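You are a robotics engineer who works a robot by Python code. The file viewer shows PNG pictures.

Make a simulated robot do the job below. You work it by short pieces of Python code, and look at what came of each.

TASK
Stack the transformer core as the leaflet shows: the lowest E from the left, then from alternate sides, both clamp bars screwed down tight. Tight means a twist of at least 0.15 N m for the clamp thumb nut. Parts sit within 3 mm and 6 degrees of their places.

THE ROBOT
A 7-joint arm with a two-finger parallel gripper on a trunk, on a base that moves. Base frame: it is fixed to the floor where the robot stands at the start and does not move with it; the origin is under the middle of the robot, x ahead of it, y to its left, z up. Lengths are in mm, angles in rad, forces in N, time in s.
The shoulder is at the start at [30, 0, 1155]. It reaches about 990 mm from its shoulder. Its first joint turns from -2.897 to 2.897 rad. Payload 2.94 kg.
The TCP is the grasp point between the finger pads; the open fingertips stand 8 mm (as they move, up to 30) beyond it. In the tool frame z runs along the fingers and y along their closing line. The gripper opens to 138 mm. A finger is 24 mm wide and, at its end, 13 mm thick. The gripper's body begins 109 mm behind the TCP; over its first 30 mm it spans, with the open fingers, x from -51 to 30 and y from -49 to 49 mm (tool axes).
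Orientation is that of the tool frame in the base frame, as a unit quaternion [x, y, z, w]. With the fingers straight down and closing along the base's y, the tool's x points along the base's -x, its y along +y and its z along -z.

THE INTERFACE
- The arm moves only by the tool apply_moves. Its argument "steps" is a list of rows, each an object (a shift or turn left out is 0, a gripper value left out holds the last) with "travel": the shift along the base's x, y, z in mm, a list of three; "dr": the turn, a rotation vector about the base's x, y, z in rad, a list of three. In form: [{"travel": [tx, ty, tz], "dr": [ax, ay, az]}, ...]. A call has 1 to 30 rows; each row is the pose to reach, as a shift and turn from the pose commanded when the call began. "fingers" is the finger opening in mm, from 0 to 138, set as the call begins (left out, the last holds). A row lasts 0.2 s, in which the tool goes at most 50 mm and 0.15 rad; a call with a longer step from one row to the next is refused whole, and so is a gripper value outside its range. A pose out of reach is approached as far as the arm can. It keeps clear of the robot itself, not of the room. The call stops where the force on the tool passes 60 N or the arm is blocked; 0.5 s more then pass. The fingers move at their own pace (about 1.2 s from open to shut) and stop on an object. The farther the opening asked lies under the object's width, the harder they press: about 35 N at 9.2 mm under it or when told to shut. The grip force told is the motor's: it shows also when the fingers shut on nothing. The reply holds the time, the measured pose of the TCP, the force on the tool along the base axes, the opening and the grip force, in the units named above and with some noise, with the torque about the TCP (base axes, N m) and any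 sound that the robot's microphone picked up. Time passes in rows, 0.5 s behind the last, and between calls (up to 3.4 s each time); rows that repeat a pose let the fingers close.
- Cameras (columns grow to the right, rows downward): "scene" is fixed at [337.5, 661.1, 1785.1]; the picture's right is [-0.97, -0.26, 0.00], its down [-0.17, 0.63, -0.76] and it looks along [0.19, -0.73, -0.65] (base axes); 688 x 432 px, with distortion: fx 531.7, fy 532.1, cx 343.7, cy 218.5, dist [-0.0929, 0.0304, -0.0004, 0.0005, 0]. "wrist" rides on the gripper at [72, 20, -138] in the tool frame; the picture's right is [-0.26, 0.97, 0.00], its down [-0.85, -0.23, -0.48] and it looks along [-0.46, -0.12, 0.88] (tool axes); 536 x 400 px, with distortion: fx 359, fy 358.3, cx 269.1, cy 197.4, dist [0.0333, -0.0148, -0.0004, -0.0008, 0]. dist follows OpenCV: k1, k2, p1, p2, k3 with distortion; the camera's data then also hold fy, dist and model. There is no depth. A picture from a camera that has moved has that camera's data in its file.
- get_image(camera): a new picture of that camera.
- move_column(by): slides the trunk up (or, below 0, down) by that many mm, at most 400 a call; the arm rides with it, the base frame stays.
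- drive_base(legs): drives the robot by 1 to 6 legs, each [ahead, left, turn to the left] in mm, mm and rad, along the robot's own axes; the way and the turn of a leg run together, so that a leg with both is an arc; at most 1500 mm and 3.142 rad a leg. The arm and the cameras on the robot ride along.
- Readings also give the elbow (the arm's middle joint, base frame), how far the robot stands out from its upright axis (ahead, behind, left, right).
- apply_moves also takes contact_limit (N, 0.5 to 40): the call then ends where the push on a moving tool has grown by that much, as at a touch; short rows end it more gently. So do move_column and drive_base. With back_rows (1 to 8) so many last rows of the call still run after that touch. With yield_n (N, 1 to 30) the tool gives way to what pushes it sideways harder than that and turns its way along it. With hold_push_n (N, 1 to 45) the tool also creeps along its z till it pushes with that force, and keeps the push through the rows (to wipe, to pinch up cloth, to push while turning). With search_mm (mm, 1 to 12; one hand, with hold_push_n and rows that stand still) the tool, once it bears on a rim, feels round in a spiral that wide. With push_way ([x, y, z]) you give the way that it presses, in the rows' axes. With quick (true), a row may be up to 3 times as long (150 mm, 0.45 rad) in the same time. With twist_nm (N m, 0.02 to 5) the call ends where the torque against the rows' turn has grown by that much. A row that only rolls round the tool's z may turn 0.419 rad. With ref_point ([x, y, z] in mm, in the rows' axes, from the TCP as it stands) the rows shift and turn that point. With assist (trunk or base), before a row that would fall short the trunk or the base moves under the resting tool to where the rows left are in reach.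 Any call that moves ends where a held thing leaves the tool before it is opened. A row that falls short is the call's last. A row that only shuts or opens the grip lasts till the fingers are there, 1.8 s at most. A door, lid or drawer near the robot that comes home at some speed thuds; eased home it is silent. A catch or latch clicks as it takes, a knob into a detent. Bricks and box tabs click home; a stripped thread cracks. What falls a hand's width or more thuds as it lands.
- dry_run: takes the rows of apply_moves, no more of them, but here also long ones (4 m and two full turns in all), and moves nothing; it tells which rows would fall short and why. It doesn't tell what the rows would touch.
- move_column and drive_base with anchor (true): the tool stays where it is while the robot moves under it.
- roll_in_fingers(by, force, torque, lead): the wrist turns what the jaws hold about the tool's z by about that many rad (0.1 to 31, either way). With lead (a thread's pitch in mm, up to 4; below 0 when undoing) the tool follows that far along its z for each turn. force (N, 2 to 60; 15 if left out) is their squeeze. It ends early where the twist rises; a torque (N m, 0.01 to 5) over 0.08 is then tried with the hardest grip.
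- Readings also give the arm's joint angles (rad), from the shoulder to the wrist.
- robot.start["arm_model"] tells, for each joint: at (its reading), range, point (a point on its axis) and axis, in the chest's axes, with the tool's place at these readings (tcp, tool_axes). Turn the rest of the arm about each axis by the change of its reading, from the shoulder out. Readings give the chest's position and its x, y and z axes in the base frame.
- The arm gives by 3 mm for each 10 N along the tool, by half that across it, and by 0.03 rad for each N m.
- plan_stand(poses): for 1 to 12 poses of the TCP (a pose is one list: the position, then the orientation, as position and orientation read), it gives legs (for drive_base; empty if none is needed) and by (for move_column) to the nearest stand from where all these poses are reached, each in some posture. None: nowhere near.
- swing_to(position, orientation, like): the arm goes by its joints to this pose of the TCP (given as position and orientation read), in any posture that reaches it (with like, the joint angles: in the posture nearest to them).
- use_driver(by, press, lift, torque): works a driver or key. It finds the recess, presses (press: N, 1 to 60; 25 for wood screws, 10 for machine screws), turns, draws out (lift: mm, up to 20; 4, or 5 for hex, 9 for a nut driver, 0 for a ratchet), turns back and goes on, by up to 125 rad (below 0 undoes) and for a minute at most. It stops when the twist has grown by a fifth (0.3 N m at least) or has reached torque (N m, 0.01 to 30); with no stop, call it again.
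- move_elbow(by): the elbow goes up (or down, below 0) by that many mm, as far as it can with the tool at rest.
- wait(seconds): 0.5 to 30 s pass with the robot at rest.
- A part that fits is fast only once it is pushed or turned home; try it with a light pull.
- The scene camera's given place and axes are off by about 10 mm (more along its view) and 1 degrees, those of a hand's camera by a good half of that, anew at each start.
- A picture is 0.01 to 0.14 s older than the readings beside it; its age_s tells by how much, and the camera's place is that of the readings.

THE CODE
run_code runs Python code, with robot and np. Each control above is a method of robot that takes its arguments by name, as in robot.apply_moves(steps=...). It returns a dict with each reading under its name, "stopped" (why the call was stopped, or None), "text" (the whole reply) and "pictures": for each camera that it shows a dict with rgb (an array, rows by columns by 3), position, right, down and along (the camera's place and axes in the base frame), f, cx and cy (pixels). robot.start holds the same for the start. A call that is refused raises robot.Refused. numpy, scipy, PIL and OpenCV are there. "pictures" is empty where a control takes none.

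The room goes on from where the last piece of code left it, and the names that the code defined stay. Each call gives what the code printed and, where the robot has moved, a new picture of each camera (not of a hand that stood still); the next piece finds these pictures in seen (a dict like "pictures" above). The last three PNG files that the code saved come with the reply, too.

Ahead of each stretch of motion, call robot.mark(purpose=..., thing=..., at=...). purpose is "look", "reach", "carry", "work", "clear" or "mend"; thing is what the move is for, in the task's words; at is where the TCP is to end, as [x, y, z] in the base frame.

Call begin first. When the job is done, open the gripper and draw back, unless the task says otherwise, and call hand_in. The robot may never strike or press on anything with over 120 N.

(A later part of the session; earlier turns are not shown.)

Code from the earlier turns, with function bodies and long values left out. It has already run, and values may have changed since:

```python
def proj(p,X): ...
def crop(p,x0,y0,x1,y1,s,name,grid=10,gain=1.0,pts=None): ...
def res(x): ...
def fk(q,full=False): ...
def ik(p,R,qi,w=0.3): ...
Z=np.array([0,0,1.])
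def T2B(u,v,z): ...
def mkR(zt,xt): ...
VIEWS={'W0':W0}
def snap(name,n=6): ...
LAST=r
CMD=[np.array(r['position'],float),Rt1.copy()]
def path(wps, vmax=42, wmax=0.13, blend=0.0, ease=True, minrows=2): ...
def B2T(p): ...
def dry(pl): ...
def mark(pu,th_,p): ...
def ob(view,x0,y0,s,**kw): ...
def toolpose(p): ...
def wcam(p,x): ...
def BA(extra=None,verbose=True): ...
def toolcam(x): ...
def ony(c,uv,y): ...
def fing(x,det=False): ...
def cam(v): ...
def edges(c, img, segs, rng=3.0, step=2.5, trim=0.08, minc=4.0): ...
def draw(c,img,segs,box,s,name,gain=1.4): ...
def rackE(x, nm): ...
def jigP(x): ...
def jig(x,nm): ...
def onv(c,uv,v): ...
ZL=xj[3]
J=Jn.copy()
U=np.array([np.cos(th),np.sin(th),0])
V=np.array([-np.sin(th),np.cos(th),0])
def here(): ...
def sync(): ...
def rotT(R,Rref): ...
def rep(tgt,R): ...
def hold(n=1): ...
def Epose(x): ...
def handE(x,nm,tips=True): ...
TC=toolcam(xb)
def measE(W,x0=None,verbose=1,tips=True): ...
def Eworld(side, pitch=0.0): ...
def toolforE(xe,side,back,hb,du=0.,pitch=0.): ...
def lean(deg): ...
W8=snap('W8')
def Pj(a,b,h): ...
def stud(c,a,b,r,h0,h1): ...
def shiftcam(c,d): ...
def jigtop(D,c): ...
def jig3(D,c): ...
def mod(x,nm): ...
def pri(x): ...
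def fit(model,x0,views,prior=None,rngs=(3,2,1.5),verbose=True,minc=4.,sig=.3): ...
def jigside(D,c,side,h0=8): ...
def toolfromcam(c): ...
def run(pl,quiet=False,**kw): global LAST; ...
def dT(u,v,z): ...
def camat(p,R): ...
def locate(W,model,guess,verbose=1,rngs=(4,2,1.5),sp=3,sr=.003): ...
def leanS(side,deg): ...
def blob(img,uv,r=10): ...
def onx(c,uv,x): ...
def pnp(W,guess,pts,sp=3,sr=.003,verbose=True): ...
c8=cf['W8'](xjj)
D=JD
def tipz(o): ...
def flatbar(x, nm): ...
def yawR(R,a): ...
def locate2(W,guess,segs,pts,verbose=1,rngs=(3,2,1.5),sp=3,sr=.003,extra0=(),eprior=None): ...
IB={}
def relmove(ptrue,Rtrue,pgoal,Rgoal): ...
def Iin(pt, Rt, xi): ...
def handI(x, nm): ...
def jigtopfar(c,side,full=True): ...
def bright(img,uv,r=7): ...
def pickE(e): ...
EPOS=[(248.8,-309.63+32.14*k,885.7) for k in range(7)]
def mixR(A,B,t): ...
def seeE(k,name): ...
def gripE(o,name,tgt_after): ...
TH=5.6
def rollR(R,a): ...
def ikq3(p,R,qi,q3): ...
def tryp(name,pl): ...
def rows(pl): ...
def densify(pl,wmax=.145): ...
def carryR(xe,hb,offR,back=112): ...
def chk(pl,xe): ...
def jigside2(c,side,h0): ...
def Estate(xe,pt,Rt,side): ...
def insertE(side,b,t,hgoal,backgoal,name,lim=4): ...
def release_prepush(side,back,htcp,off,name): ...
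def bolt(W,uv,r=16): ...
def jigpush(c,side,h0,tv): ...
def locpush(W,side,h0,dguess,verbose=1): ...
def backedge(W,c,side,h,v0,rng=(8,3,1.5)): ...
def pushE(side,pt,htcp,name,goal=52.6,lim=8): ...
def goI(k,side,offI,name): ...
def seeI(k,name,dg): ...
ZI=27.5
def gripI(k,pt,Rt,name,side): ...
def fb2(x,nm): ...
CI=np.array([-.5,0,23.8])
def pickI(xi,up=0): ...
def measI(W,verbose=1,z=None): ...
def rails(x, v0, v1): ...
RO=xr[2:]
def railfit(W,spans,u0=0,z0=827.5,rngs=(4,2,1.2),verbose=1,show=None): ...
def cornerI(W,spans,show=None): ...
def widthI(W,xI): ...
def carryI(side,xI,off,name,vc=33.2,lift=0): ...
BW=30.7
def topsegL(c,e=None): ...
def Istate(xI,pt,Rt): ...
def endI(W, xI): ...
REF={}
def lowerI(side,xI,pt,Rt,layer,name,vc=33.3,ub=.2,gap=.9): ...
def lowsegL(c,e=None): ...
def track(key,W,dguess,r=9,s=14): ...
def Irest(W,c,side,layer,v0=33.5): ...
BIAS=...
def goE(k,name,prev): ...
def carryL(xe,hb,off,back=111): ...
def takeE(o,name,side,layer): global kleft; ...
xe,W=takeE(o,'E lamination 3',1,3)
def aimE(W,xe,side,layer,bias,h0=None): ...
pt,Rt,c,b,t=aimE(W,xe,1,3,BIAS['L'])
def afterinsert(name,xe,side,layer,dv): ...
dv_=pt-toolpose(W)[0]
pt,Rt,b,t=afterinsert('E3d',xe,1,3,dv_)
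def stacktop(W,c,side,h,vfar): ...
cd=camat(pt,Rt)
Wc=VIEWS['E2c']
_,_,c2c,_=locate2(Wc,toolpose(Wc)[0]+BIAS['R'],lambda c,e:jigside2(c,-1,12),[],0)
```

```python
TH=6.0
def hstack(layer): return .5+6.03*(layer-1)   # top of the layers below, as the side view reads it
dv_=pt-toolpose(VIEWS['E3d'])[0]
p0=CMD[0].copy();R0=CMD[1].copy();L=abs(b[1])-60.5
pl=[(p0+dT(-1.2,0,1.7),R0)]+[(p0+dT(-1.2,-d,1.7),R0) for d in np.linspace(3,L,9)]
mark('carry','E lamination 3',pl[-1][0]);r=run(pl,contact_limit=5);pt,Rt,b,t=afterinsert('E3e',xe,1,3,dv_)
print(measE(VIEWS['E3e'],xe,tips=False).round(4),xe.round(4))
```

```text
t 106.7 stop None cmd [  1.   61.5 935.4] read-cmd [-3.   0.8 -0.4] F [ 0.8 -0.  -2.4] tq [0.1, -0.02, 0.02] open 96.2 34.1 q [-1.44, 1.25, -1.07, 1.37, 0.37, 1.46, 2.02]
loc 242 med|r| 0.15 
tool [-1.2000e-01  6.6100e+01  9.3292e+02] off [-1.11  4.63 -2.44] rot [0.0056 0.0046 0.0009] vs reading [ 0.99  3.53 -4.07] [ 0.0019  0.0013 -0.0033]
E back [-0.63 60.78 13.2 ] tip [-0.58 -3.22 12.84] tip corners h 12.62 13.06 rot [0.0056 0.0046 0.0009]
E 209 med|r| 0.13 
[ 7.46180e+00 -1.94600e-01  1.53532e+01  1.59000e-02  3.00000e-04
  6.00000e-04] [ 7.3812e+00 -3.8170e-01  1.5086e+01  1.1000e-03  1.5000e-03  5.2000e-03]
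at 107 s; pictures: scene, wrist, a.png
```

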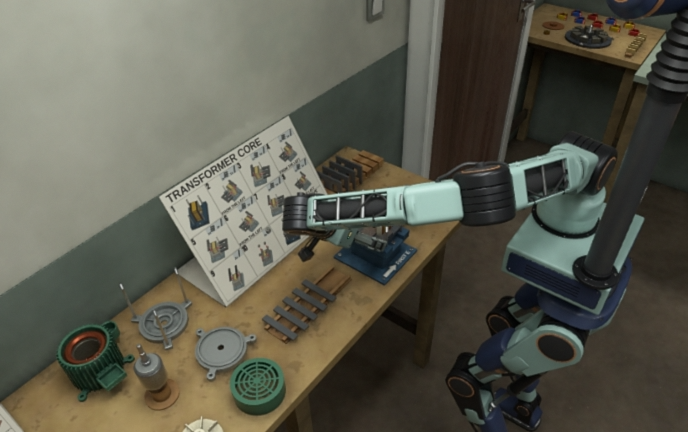

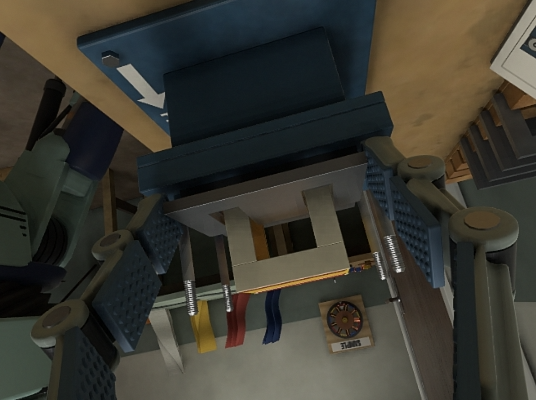

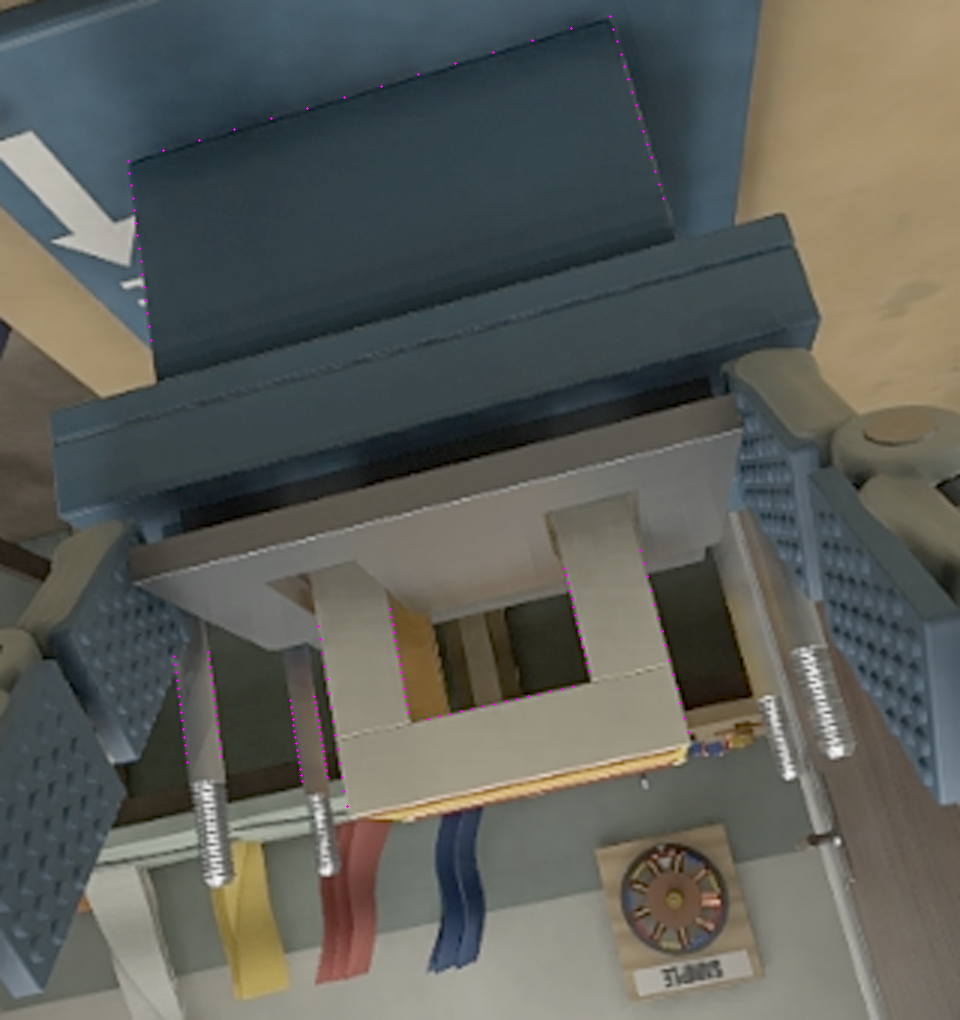

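```python
def prepush(side,back,htcp,layer,name):
    sync();bias=BIAS['pL' if side>0 else 'pR']
    release_prepush(side,back,htcp,bias,name);W=snap(name+'e')
    pt,Rt,c=locpush(W,side,layer*TH+4,bias,1);print('h tcp',round(pt[2]-ZL,2))
    draw(c,W['rgb'],jigpush(c,side,layer*TH+4,0)+[(Pj(-17,side*back,layer*TH),Pj(17,side*back,layer*TH))],(140,90,430,400),3,'a.png',gain=1.5);return pt,pt-toolpose(W)[0]
def dopush(side,pt,dv,htcp,layer,name,goal=52.6):
    r=pushE(side,pt,htcp,name,goal);W=snap(name+'f')
    pt,Rt,c=locpush(W,side,layer*TH+4,dv,1);print('h tcp',round(pt[2]-ZL,2),'back',backedge(W,c,side,layer*TH,40,(3,1.5)).round(3))
    draw(c,W['rgb'],[(Pj(-17,side*40,h),Pj(17,side*40,h)) for h in(0,layer*TH)]+jigpush(c,side,layer*TH+4,0),(140,120,430,400),4,'b.png',gain=1.8);return pt
pt,dv_=prepush(1,60.8,36,3,'E lamination 3')
```

```text
t 110.5 stop None cmd [ -1.2  77.3 937.9] read-cmd [ 1.6  0.4 -2.3] F [-0.2 -0.2  0.1] tq [0.0, 0.02, 0.02] open 40.1 0.0 q [-1.34, 0.76, -0.96, 1.88, 0.78, 0.92, 1.58]
bolts [[180.8, 178.0], [365.2, 129.2]]
loc 130 med|r| 0.09 
pts [[-0.1, 0.1], [0.0, -0.1]]
tool [4.2000e-01 7.8640e+01 9.3477e+02] off [ 1.62  1.34 -3.16] rot [-0.001  -0.0025 -0.0007] vs reading [ 0.97  2.1  -0.71] [0.001  0.0014 0.0005]
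h tcp 33.84
at 110 s; pictures: scene, wrist, a.png
```

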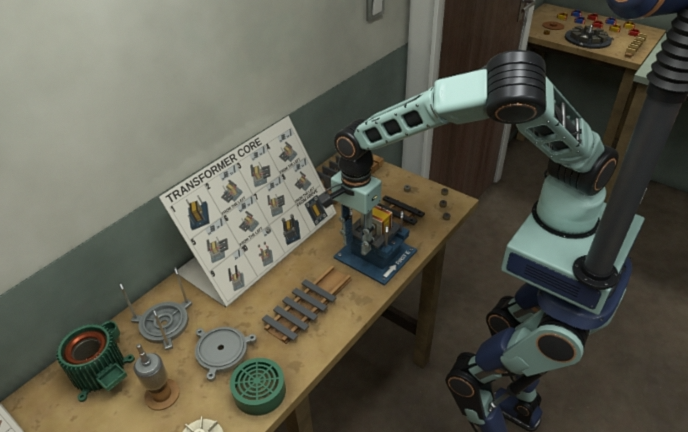

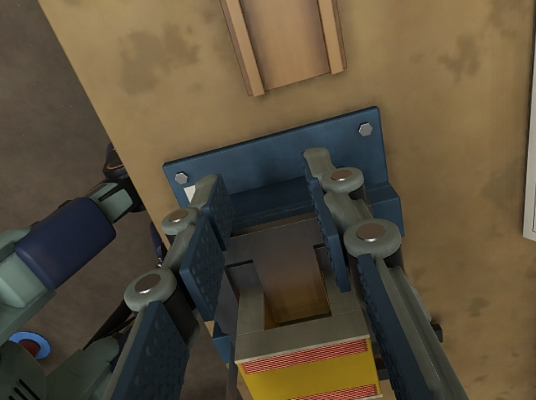

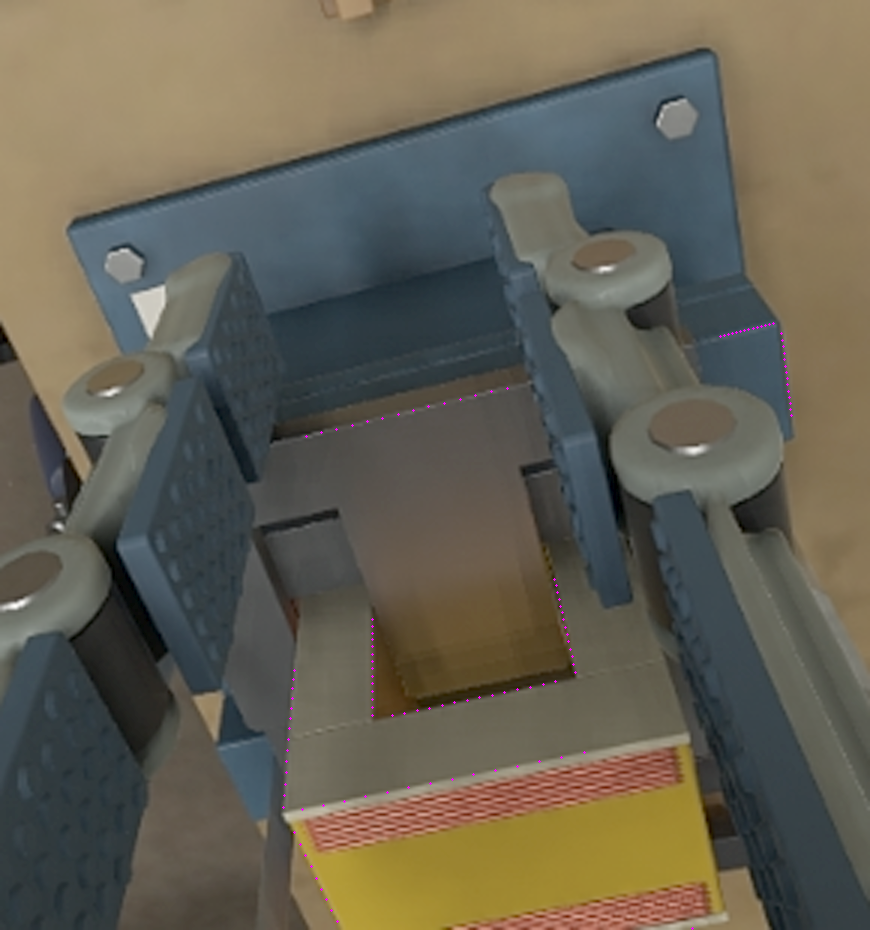

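```python
pt=dopush(1,pt,dv_,38.5,3,'E lamination 3')
```

```text
t 112.7 stop None cmd [ -1.6  51.3 942.6] read-cmd [ 0.8  1.3 -1.3] F [0.3 0.4 0.5] tq [0.0, -0.02, 0.0] open 40.1 0.0 q [-1.32, 0.72, -0.97, 1.93, 0.76, 0.9, 1.54]
bolts [[168.2, 143.9], [358.1, 91.0]]
loc 185 med|r| 0.11 
pts [[0.1, -0.2], [-0.1, -0.1]]
tool [5.4000e-01 5.3670e+01 9.3972e+02] off [ 2.16  2.41 -2.87] rot [-0.007  -0.0014 -0.001 ] vs reading [ 1.63  2.17 -0.37] [-0.0002  0.004   0.0006]
h tcp 38.79 back [3.9019e+01 2.0000e-03]
at 113 s; pictures: scene, wrist, b.png
```

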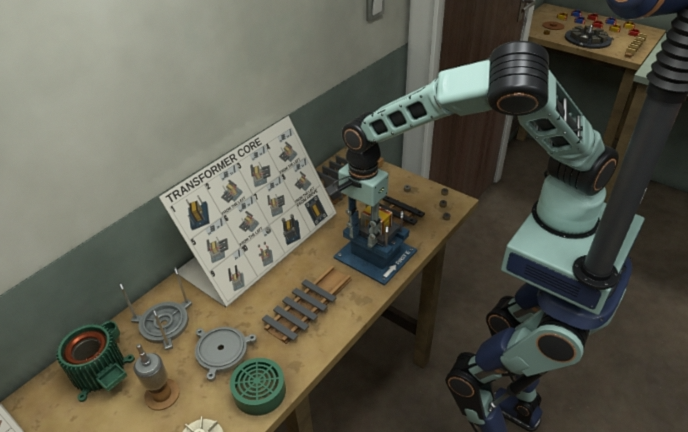

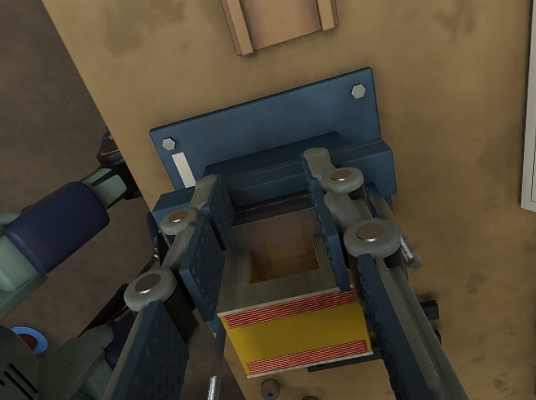

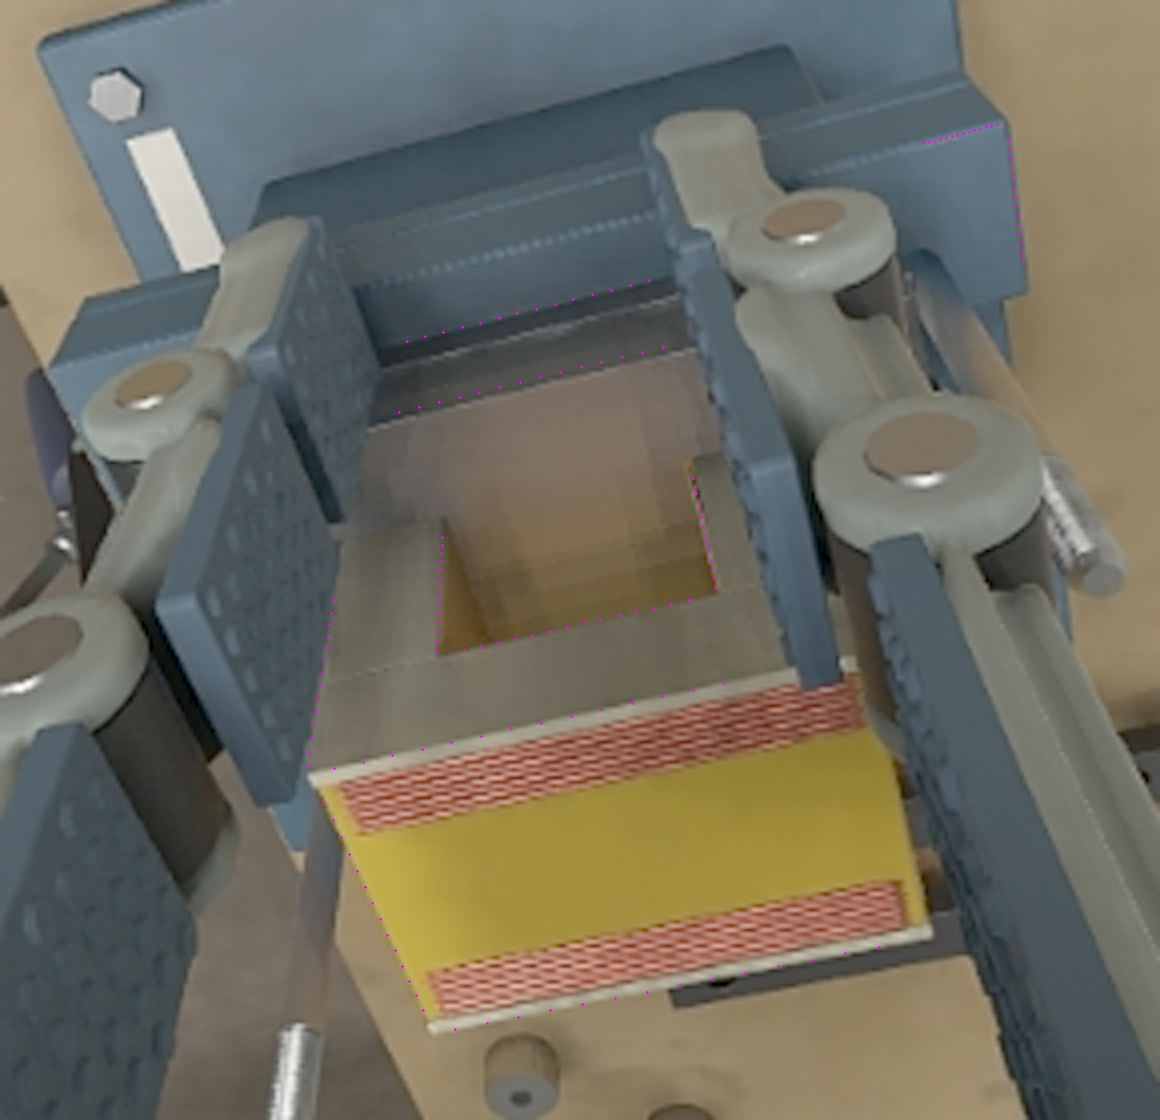

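```python
print(EPOS, RO, ZI, TH, BW, U,V,J, [B2T(X).round(1) for X in REF['hoverL'][2]],[B2T(X).round(1) for X in REF['lowL'][2]])
```

```text
[(248.8, -309.63, 885.7), (248.8, -277.49, 885.7), (248.8, -245.35, 885.7), (248.8, -213.20999999999998, 885.7), (248.8, -181.07, 885.7), (248.8, -148.93, 885.7), (248.8, -116.78999999999999, 885.7)] [ 7.28979169 52.01370517 59.42537836] 27.5 6.0 30.7 [ 0.92234534 -0.3863665   0.        ] [0.3863665  0.92234534 0.        ] [ 547.35081944 -289.41518065    0.        ] [array([-52. , -32. , 966.4]), array([ 52. , -32. , 966.4]), array([ 68. ,  63. , 827.2]), array([-30.7, -22.7, 959.2]), array([ 30.7, -22.7, 959.2]), array([ 65.7, -49.5, 900.9])] [array([ 52. ,  32. , 966.4]), array([ 52. , -32. , 966.4]), array([ 68. ,  63. , 827.2]), array([-30.7, -22.7, 959.2]), array([ 30.7, -22.7, 959.2]), array([ 30.7,  22.7, 959.2]), array([-30.7,  22.7, 959.2])]
at 113 s; pictures: none, as the robot has not moved
```

```python
def goI(k,side,offI,name,up=14):
    p,R=pickI(IB[k],up);tgt=p-offI;R0=CMD[1];t0=B2T(CMD[0]);tt=B2T(tgt)
    if side<0: wps=[(T2B(2,t0[1]-10,t0[2]+22),R0),(T2B(10,-52,max(1008,t0[2]+45)),mixR(R0,R,.15)),(T2B(40,30,max(1016,t0[2]+50)),mixR(R0,R,.6)),(T2B(tt[0]-4,max(tt[1]-25,120),965),mixR(R0,R,.95)),(tgt+20*Z,R),(tgt,R)]
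    else: wps=[(T2B(4,t0[1]+22,t0[2]+3),mixR(R0,R,.12)),(T2B(tt[0]*.75,t0[1]+.75*(tt[1]-t0[1]),922),mixR(R0,R,.8)),(tgt+12*Z,R),(tgt,R)]
    pl=path(wps,blend=1);return pl,tgt
pl,tgt=goI(2,1,BIAS['I'],'I3')
for p,R in pl: print(B2T(p).round(1),rotT(R,pl[-1][1]))
dry(pl)
mark('reach','third I',tgt);run(pl,fingers=23)
pt,Rt=seeI(2,'I3',BIAS['I'])
```

```text
[  0.   59.3 944. ] [-0.0602 -0.0603 -1.507 ]
[  3.7  72.5 945.6] [-0.0556 -0.0557 -1.3912]
[  9.2  83.9 945.3] [-0.0505 -0.0505 -1.2625]
[ 15.2  94.1 944.3] [-0.0453 -0.0454 -1.1339]
[ 21.6 103.4 942.5] [-0.0402 -0.0402 -1.0052]
[ 28.3 112.3 940.1] [-0.035  -0.0351 -0.8765]
[ 35.3 121.  937.1] [-0.0299 -0.0299 -0.7478]
[ 42.6 130.  933.3] [-0.0247 -0.0248 -0.6192]
[ 50.  139.6 929. ] [-0.0196 -0.0196 -0.4905]
[ 57.6 150.4 924. ] [-0.0145 -0.0145 -0.3618]
[ 66.4 164.5 916.8] [-0.0093 -0.0093 -0.2331]
[ 76.7 182.4 901.7] [-0.0042 -0.0042 -0.1045]
[ 80.5 189.1 884.9] [-0.0003 -0.0003 -0.008 ]
[ 80.5 189.2 871.3] [0. 0. 0.]
every row is in reach
t 116.1 stop None cmd [ 80.5 189.2 871.3] read-cmd [ 1.5  1.1 -1.3] F [-0.3 -0.8  0.4] tq [-0.03, -0.02, 0.0] open 22.7 0.0 q [-0.95, 1.05, -0.51, 1.22, 0.56, 1.08, 0.37]
I3 141 med|r| 0.08 
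I [3.0932e+01 1.9055e+02 1.0000e-03 1.5571e+01] tool [ 82.35 190.77 868.88] rot [ 0.0001 -0.001  -0.0046]
  next 3 [ 30.707 224.674   0.     15.663] was [ 30.96 224.53 832.9    0.  ]
  next 4 [ 30.722 258.904   0.     15.705] was [ 30.71 259.07 832.9    0.  ]
at 116 s; pictures: scene, wrist, a.png
```

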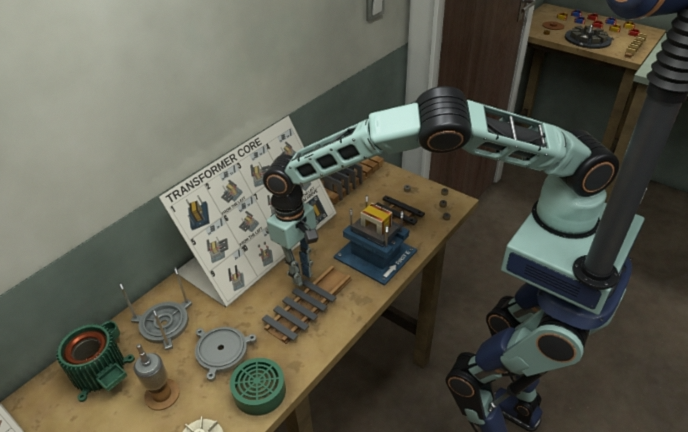

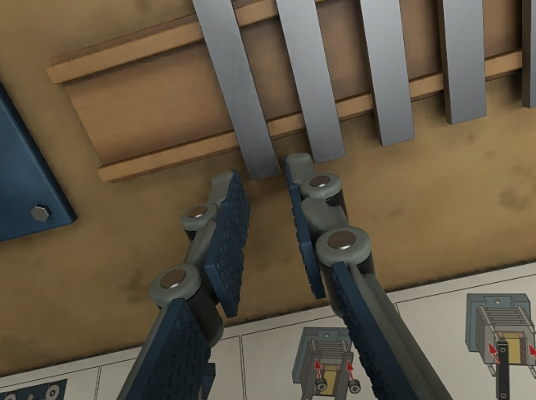

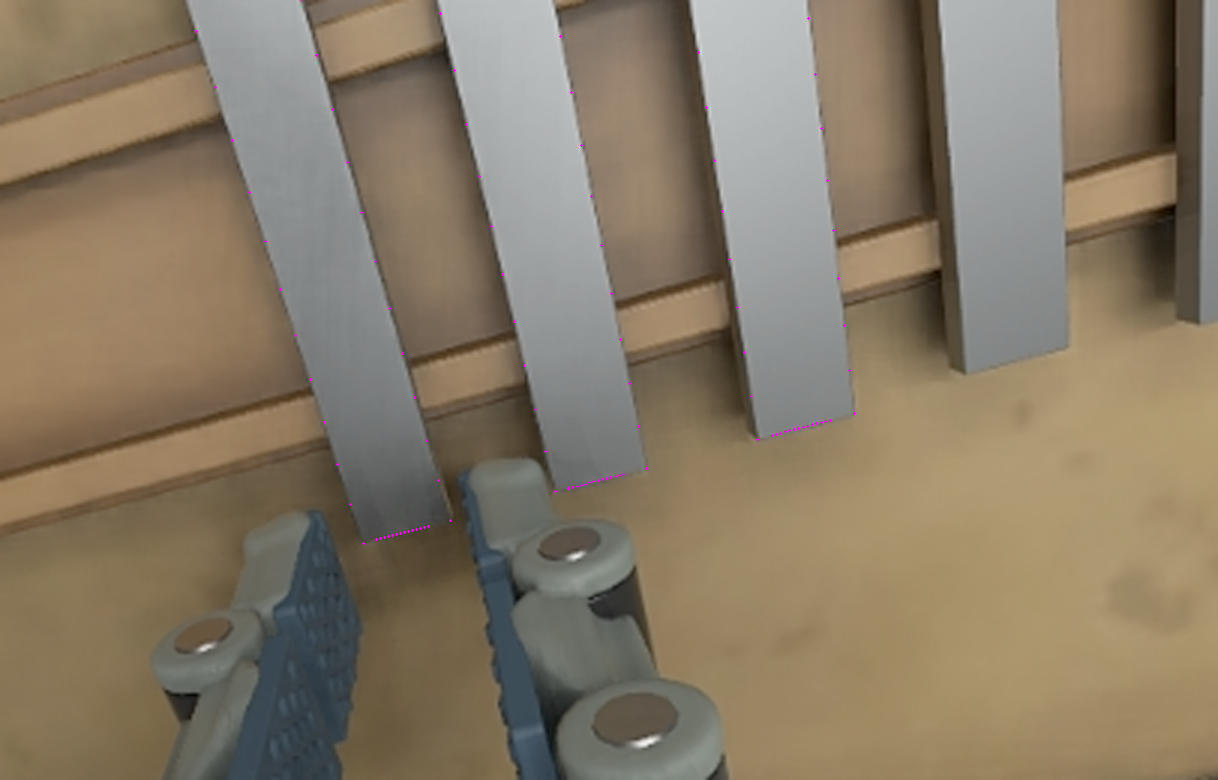

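```python
def cornerI(W,spans,show=None,zc=24,u0=0,z0=827.5):
    x,p,R,c=railfit(W,spans,show=show,u0=u0,z0=z0);zt=x[2]+TH;t=B2T(p);yw=np.arctan2((-R[:,0])@V,(-R[:,0])@U)
    mdl=lambda y,nm:[s if i!=3 else s[:2]+(.15,.75) for i,s in enumerate(flatbar(np.r_[y[0]-48*np.cos(y[2]),y[1]-48*np.sin(y[2]),zt,y[2],96,y[3]],0)) if i!=2]
    e=B2T(p+R@np.array([-1,-.3,zc]))
    y=fit(mdl,[e[0],e[1],yw,15.6],[('I',c,W['f32'])],rngs=(4,2,1.5),minc=3,verbose=0)
    Cc=R.T@(T2B(y[0],y[1],zt)-p);print('rail',x.round(3),'I',y.round(3),'corner in tool',Cc.round(2),'yaw tool',round(yw,4));return Cc,y,zt
W=VIEWS['I3']
Cc,y,zt=cornerI(W,[(108,172),(201,212)],show='b.png',zc=37)
```

```text
r 226 med|r| 0.13 
rail [1.32800e+00 1.00000e-03 8.27049e+02] I [7.90920e+01 1.89533e+02 1.00000e-03 1.56100e+01] corner in tool [ 0.37 -0.25 36.58] yaw tool -0.0031
at 116 s; pictures: b.png
```

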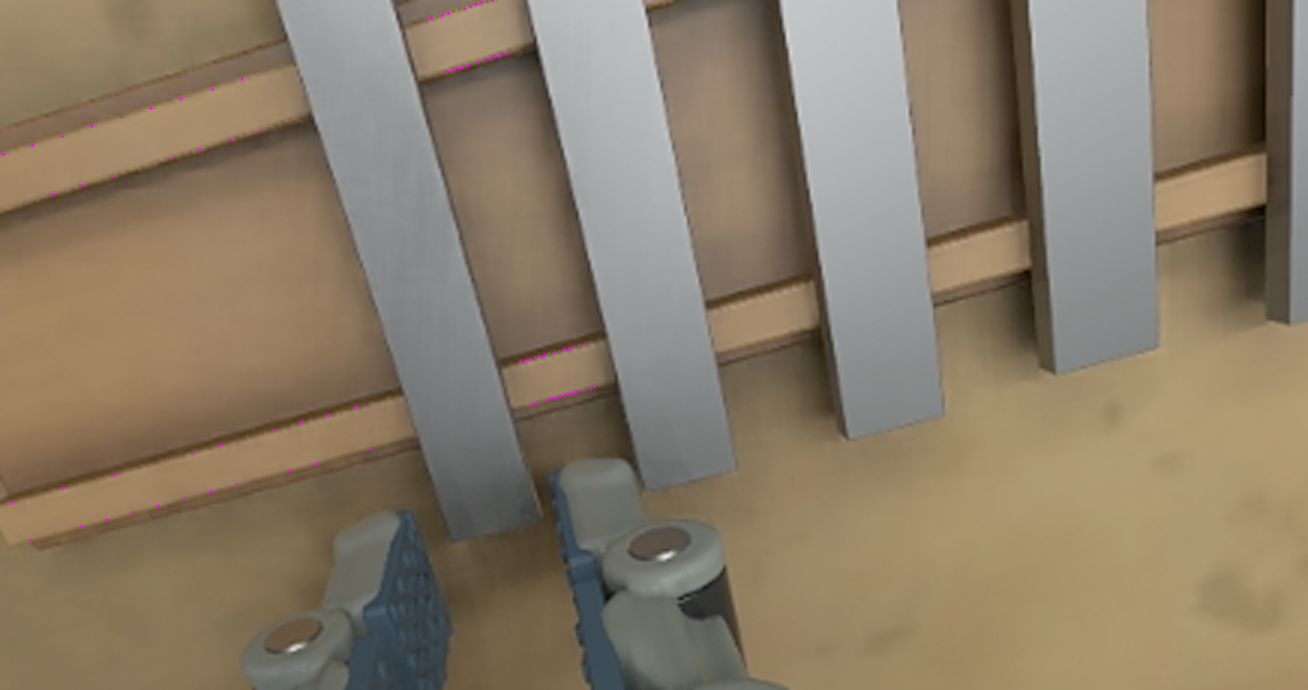

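```python
def downI(Cc,y,W,name,dy=-.6):
    p,R=toolpose(W);d=R@(Cc-np.array([CI[0],-.3-dy,CI[2]]));yw=y[2]-np.arctan2((-R[:,0])@V,(-R[:,0])@U)
    p0=CMD[0].copy();Rg=yawR(CMD[1],yw);dh=d-Z*d[2]
    pl=[(p0+dh+Z*d[2]*f,Rg) for f in(.36,.72,1)];mark('reach',name,pl[-1][0]);print('d',np.round([d@U,d@V,d[2]],2),round(yw,4))
    r=run(pl,contact_limit=5);return r
r=downI(Cc,y,W,'third I')
W=snap('I3d');Cc,y,zt=cornerI(W,[(108,172),(201,212)],show='b.png',zc=24)
```

```text
d [ -1.88  -0.54 -12.67] 0.0039
t 117.1 stop None cmd [ 78.6 188.6 858.6] read-cmd [ 1.5  0.4 -0.3] F [-0.7 -0.3  0. ] tq [-0.02, 0.02, 0.0] open 22.7 0.1 q [-0.94, 1.06, -0.5, 1.23, 0.56, 1.05, 0.35]
r 244 med|r| 0.15 
rail [-5.66000e-01  1.00000e-03  8.28513e+02] I [ 77.337 190.217   0.     15.622] corner in tool [-0.17  1.33 23.95] yaw tool 0.0037
at 117 s; pictures: scene, wrist, b.png
```

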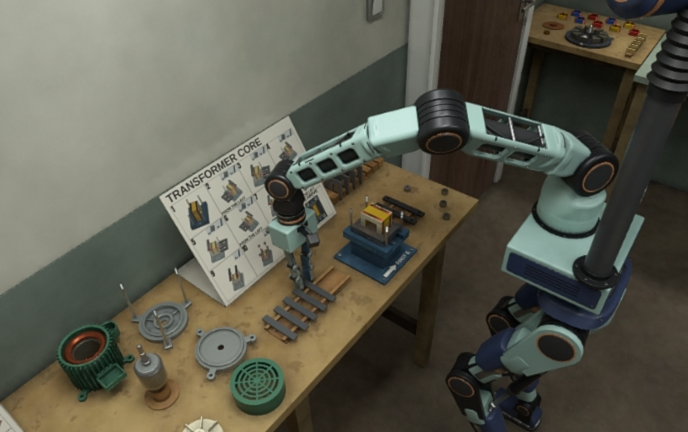

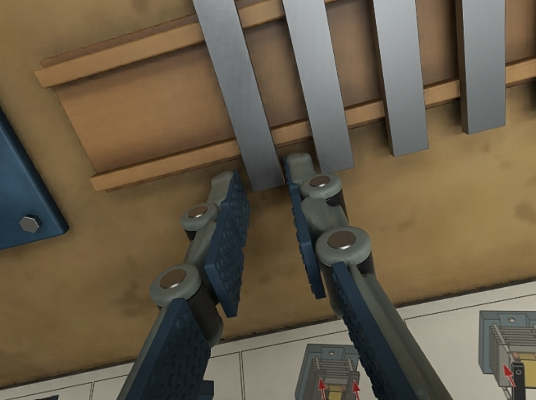

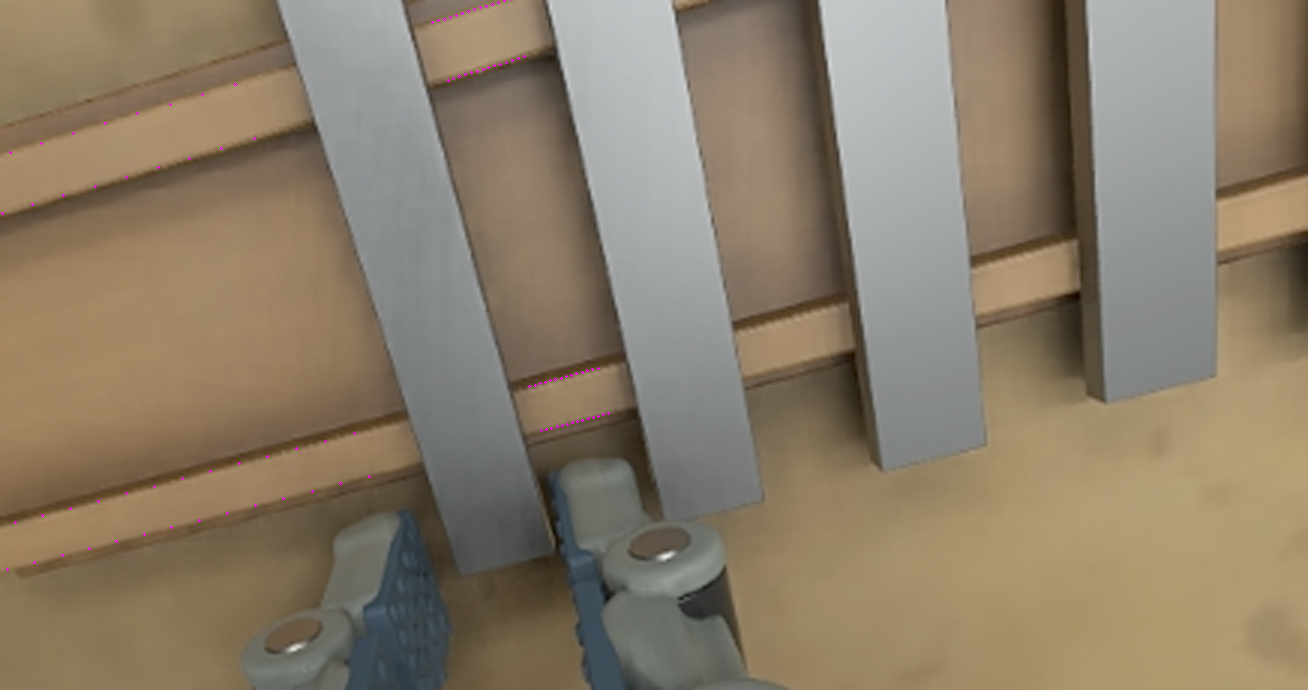

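```python
def closeI(Cc,name,side):
    mark('carry',name,T2B(47,side*33,950));run(hold(1),fingers=6,quiet=True);print('open',LAST['opening'],LAST['gripper_force'])
    W=snap(name+'g',4);xI=measI(W,z=Cc[2]);print(xI.round(4));return xI
xI=closeI(Cc,'third I',-1)
if 12<LAST['opening']<17:
    run(path([(CMD[0]+14*Z,CMD[1])],vmax=8))
    W=snap('I3l',4);x2=measI(W,z=Cc[2]);print(x2.round(4));draw(TC,W['rgb'],handI(x2,0),(150,0,400,230),4,'a.png')
```

```text
open 16.1 32.8
I 140 med|r| 0.16 
[-4.71900e-01 -3.33600e-01  2.39493e+01  9.20000e-03 -8.16000e-02]
t 119.0 stop None cmd [ 78.6 188.6 872.6] read-cmd [-0.8  0.2 -0.3] F [-0.1  0.3 -0.7] tq [-0.04, -0.02, 0.01] open 16.1 32.0 q [-0.95, 1.04, -0.51, 1.23, 0.55, 1.07, 0.36]
I 138 med|r| 0.15 
[-3.43800e-01 -3.55100e-01  2.39494e+01  9.30000e-03 -8.17000e-02]
at 119 s; pictures: scene, wrist, a.png
```

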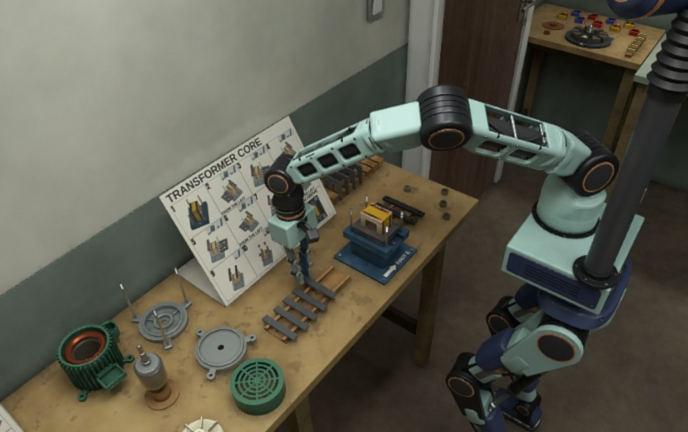

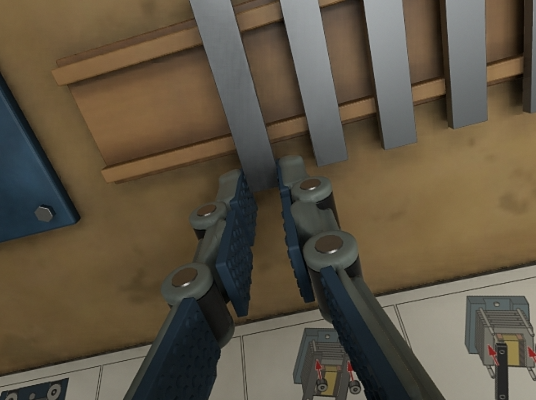

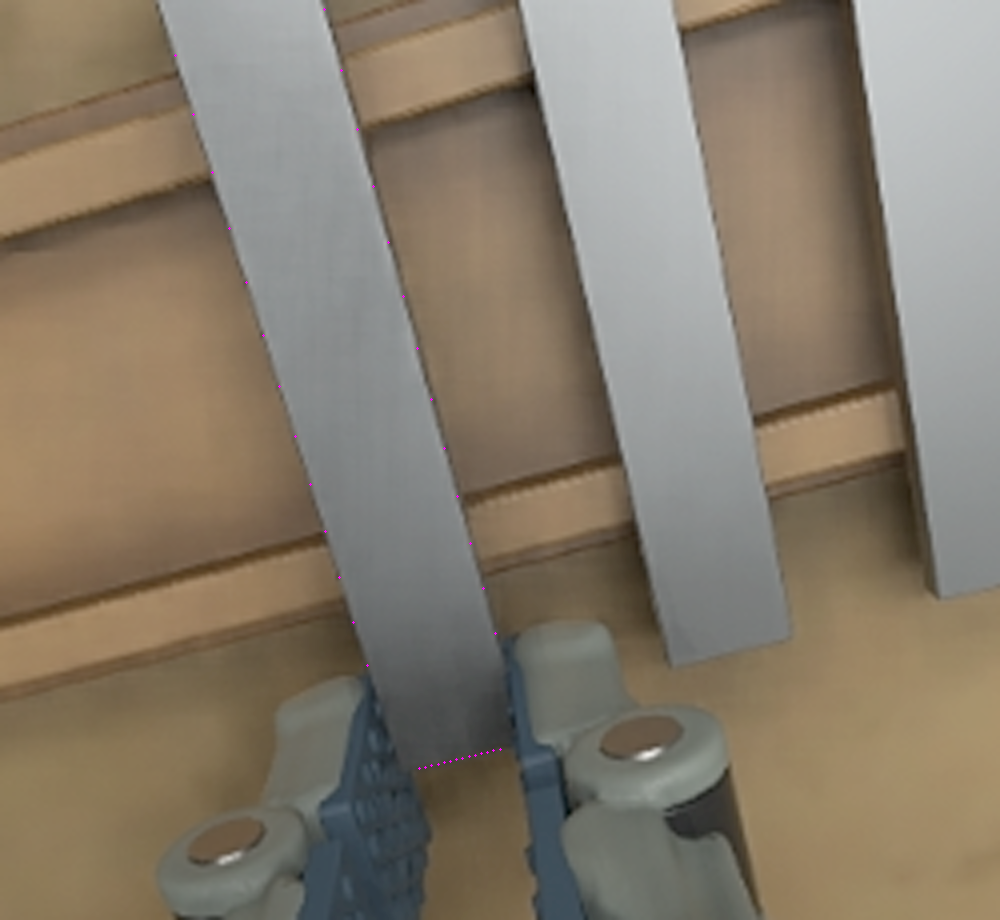

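```python
xI=x2
r=carryI(-1,xI,BIAS['hR'],'third I',vc=34)
W=snap('I3h');xI2=measI(W,z=xI[2]);print(xI2.round(4))
c=camat(toolpose(W)[0]+BIAS['hR'],toolpose(W)[1])
pp=[Pj(52,32,65.45),Pj(52,-32,65.45),Pj(-52,32,65.45),Pj(65.7,49.5,0),Pj(65.7,24,0),Pj(68,-63,-73.7),Pj(68,63,-73.7)]
crop(W,130,0,536,300,3,'a.png',pts=proj(c,pp),gain=1.5)
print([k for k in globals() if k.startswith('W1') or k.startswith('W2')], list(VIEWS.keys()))
```

```text
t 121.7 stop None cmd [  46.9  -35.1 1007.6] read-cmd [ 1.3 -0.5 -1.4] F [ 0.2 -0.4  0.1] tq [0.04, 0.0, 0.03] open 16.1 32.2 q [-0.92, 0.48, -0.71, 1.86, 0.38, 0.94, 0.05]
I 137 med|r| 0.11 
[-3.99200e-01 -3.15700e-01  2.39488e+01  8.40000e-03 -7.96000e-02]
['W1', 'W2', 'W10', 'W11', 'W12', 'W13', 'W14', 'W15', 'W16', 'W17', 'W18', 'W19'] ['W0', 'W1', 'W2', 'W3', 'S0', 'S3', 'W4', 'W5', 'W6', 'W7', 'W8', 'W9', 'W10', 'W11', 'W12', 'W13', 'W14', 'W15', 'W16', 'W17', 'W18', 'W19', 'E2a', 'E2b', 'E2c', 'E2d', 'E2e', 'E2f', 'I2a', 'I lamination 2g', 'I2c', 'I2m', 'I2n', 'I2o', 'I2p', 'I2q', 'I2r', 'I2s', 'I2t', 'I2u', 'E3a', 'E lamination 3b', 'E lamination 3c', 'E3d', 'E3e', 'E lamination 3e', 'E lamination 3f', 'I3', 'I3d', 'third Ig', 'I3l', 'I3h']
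at 122 s; pictures: scene, wrist, a.png
```

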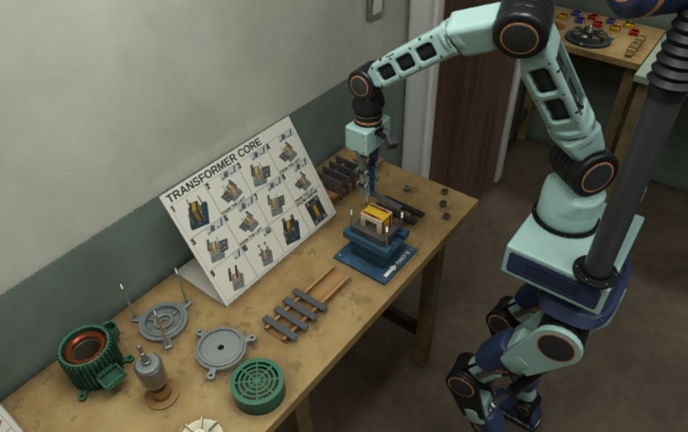

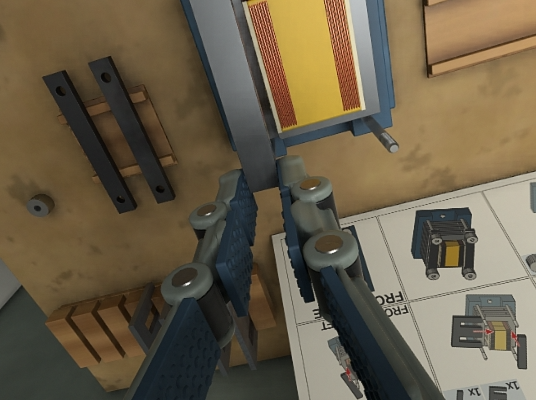

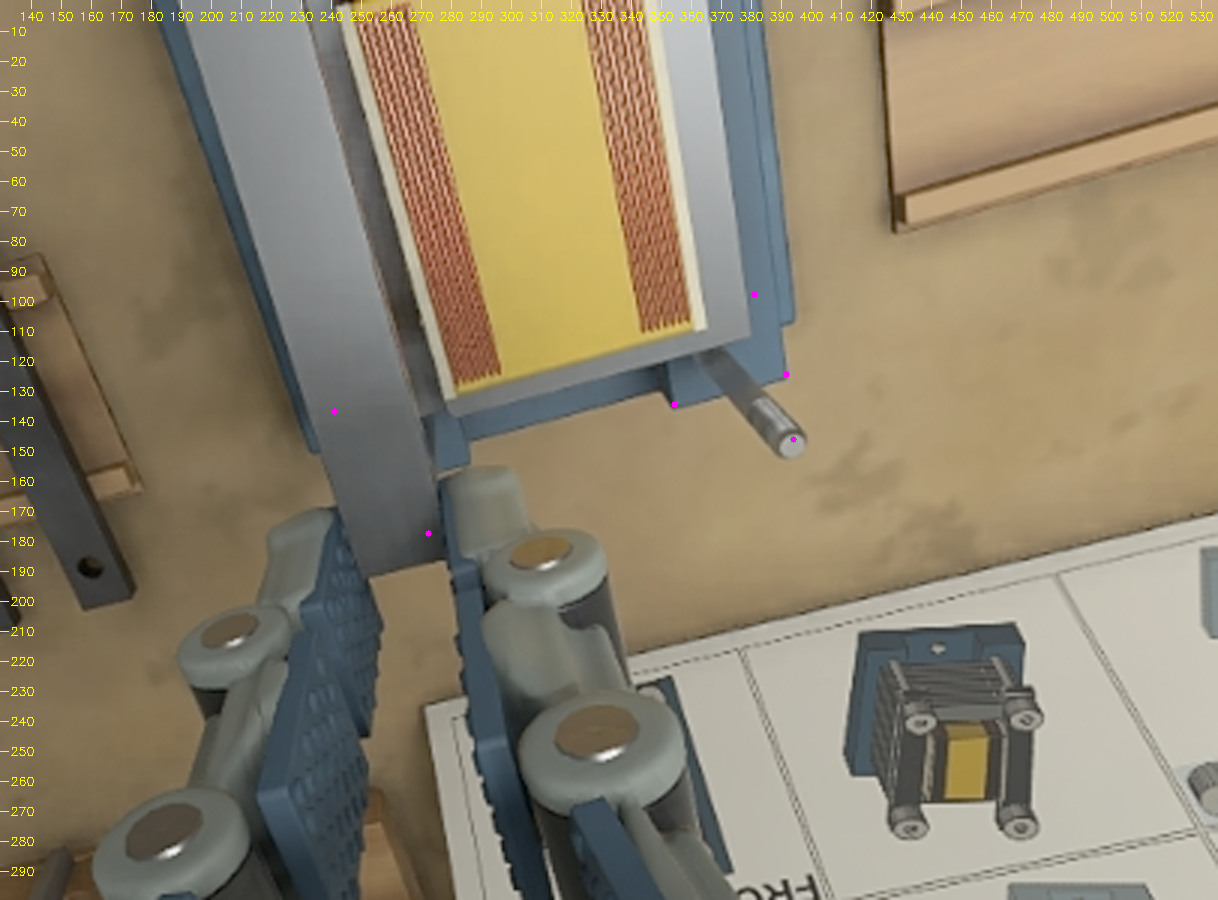

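```python
def topsegR(c,e=None):
    P=Pj;bv,bh=D['bv'],D['bh']
    return [(P(-BW,-bv,bh),P(BW,-bv,bh),.15,.95),(P(-BW,bv,bh),P(BW,bv,bh),.15,.95),(P(BW,-bv,bh),P(BW,bv,bh),.1,.9),(P(65.7,24,0),P(65.7,49.5,0),.55,.9),(P(0,49.5,0),P(65.7,49.5,0))]+stud(c,52,32,2.92,25,44)
uv=bright(W['f32'],(393.4,148),6);print(uv)
pts=[(Pj(52,32,65.45),uv)]
pt,Rt,c,e=locate2(W,toolpose(W)[0]+BIAS['hR'],topsegR,pts,2)
pt2,Rt2,c2,e=locate2(W,toolpose(W)[0]+BIAS['hR'],lambda c,e:jigtopfar(c,-1),pts,2)
draw(c,W['rgb'],topsegR(c),(200,0,440,200),5,'a.png')
a,b,uc=Istate(xI2,pt,Rt);a,b,uc=Istate(xI2,pt2,Rt2)
```

```text
[393.85800832 147.91468469]
loc 160 med|r| 0.23 {0: 0.07, 1: -0.37, 2: 0.15, 3: -0.56, 4: 0.26, 5: -0.5, 6: -0.78}
pts [[-0.6, -0.6]]
tool [  49.4   -33.89 1006.15] off [ 2.55  1.21 -1.45] rot [-0.0113  0.0041 -0.0042] vs reading [0.49 2.15 0.37] [-0.0094  0.0032  0.0003]
loc 151 med|r| 0.15 {0: 0.06, 1: -0.28, 2: 0.09, 3: -0.43, 4: 0.28}
pts [[-0.5, -0.4]]
tool [  48.94  -34.   1006.44] off [ 2.08  1.1  -1.16] rot [-0.0112  0.0036 -0.0065] vs reading [0.02 2.04 0.66] [-0.0093  0.0026 -0.002 ]
I bottom: far end [ 50.08 -34.53  75.29] near end [-45.65 -33.48  68.26] centre u 1.99
I bottom: far end [ 49.63 -34.63  75.58] near end [-46.1  -33.36  68.5 ] centre u 1.55
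at 122 s; pictures: a.png
```

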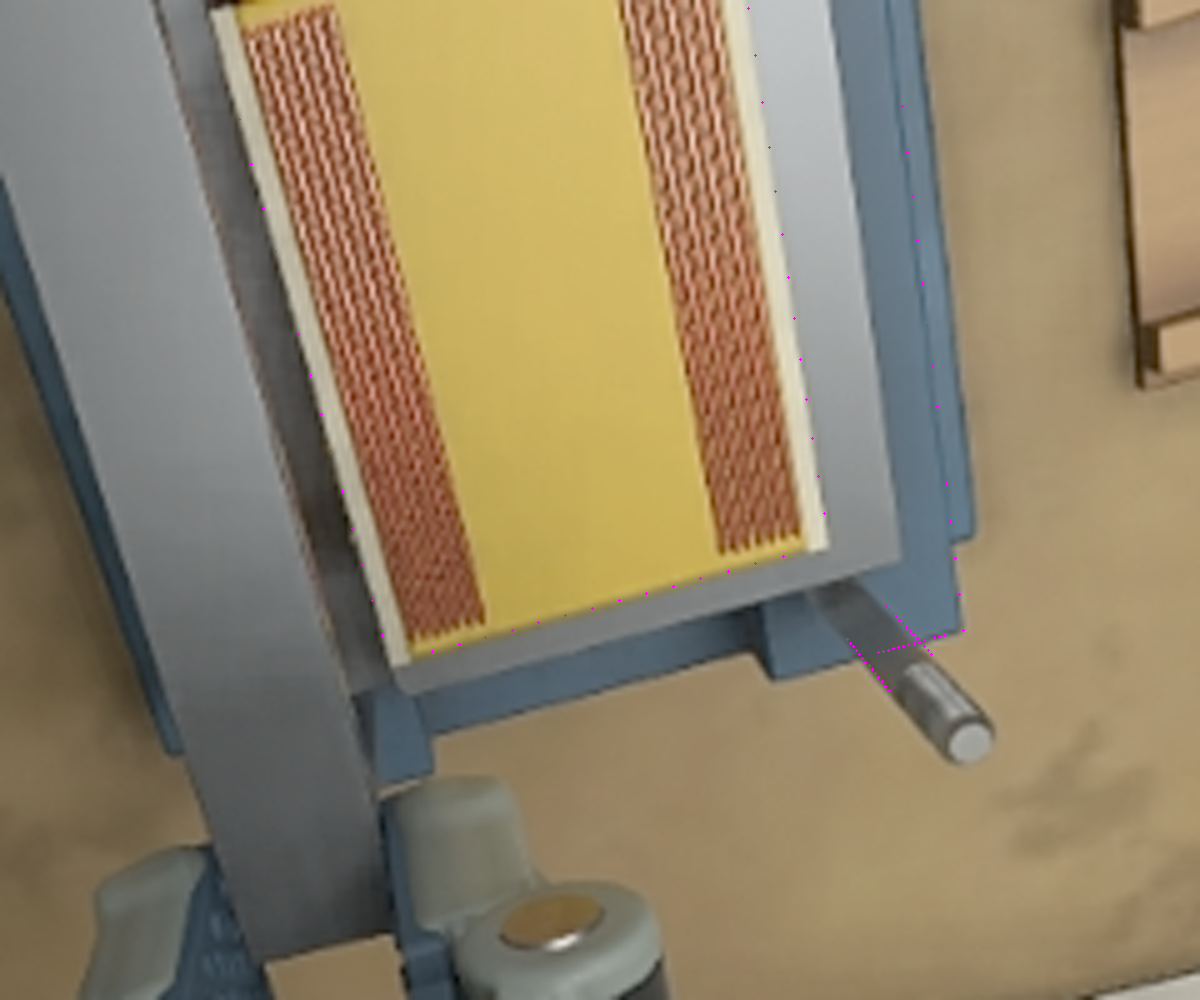

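```python
def lowerI(side,xI,pt,Rt,layer,name,vc=33.3,ub=0.,gap=.9,u1=.6):
    a,b,uc=Istate(xI,pt,Rt);yw=-np.arctan2(a[1]-b[1],a[0]-b[0]);du=-uc+ub;dv=side*vc-a[1];dz=ZL+layer*TH+31.3+gap-pt[2]
    p0=CMD[0].copy();R0=yawR(CMD[1],yw*.85);print('corr',round(du,2),round(dv,2),round(yw,4),round(dz,1))
    n=max(1,int(np.ceil((-dz-3-17)/4.8)));zs=[-1.5,-4,-7,-10,-13.5]+list(np.linspace(-17,dz+3,n+1))+[dz+1,dz]
    us=[u1,u1,0]+[0]*30
    pl=[(p0+dT(du+us[i],dv,z),R0) for i,z in enumerate(zs)];mark('carry',name,pl[-1][0]);return run(pl,contact_limit=3)
ptm=(pt+pt2)/2;Rtm=mixR(Rt,Rt2,.5)
REF['hoverR']=(W,camat(ptm,Rtm),[Pj(52,32,65.45),Pj(65.7,49.5,0),Pj(65.7,24,0),Pj(BW,D['bv'],D['bh']),Pj(BW,-D['bv'],D['bh'])])
dvh=ptm-toolpose(W)[0]
r=lowerI(-1,xI2,ptm,Rtm,3,'third I',vc=33.8,ub=-.1)
W=snap('I3low');c=camat(toolpose(W)[0]+dvh,toolpose(W)[1])
pp=[Pj(52,32,65.45),Pj(52,-32,65.45),Pj(65.7,49.5,0),Pj(65.7,24,0),Pj(BW,D['bv'],D['bh']),Pj(BW,-D['bv'],D['bh'])]
crop(W,130,0,536,300,3,'a.png',pts=proj(c,pp),gain=1.5)
```

```text
I bottom: far end [ 49.86 -34.58  75.44] near end [-45.88 -33.42  68.38] centre u 1.77
corr -1.87 0.78 0.0121 -55.2
t 123.8 stop stopped in row 8: the force on the tool changed by as much as was asked; the commanded pose now lies on the row's line, as far along as the tool got cmd [ 44.3 -33.7 990. ] read-cmd [ 1.8 -1.4 -2.2] F [ 0.4  0.8 -1.3] tq [-0.04, -0.06, 0.01] open 16.1 32.5 q [-0.9, 0.5, -0.68, 1.89, 0.4, 0.89, 0.02]
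["stopped in row 8: the force on the tool changed by as much as was asked; the commanded pose now lies on the row's line, as far along as the tool got"]
at 124 s; pictures: scene, wrist, a.png
```

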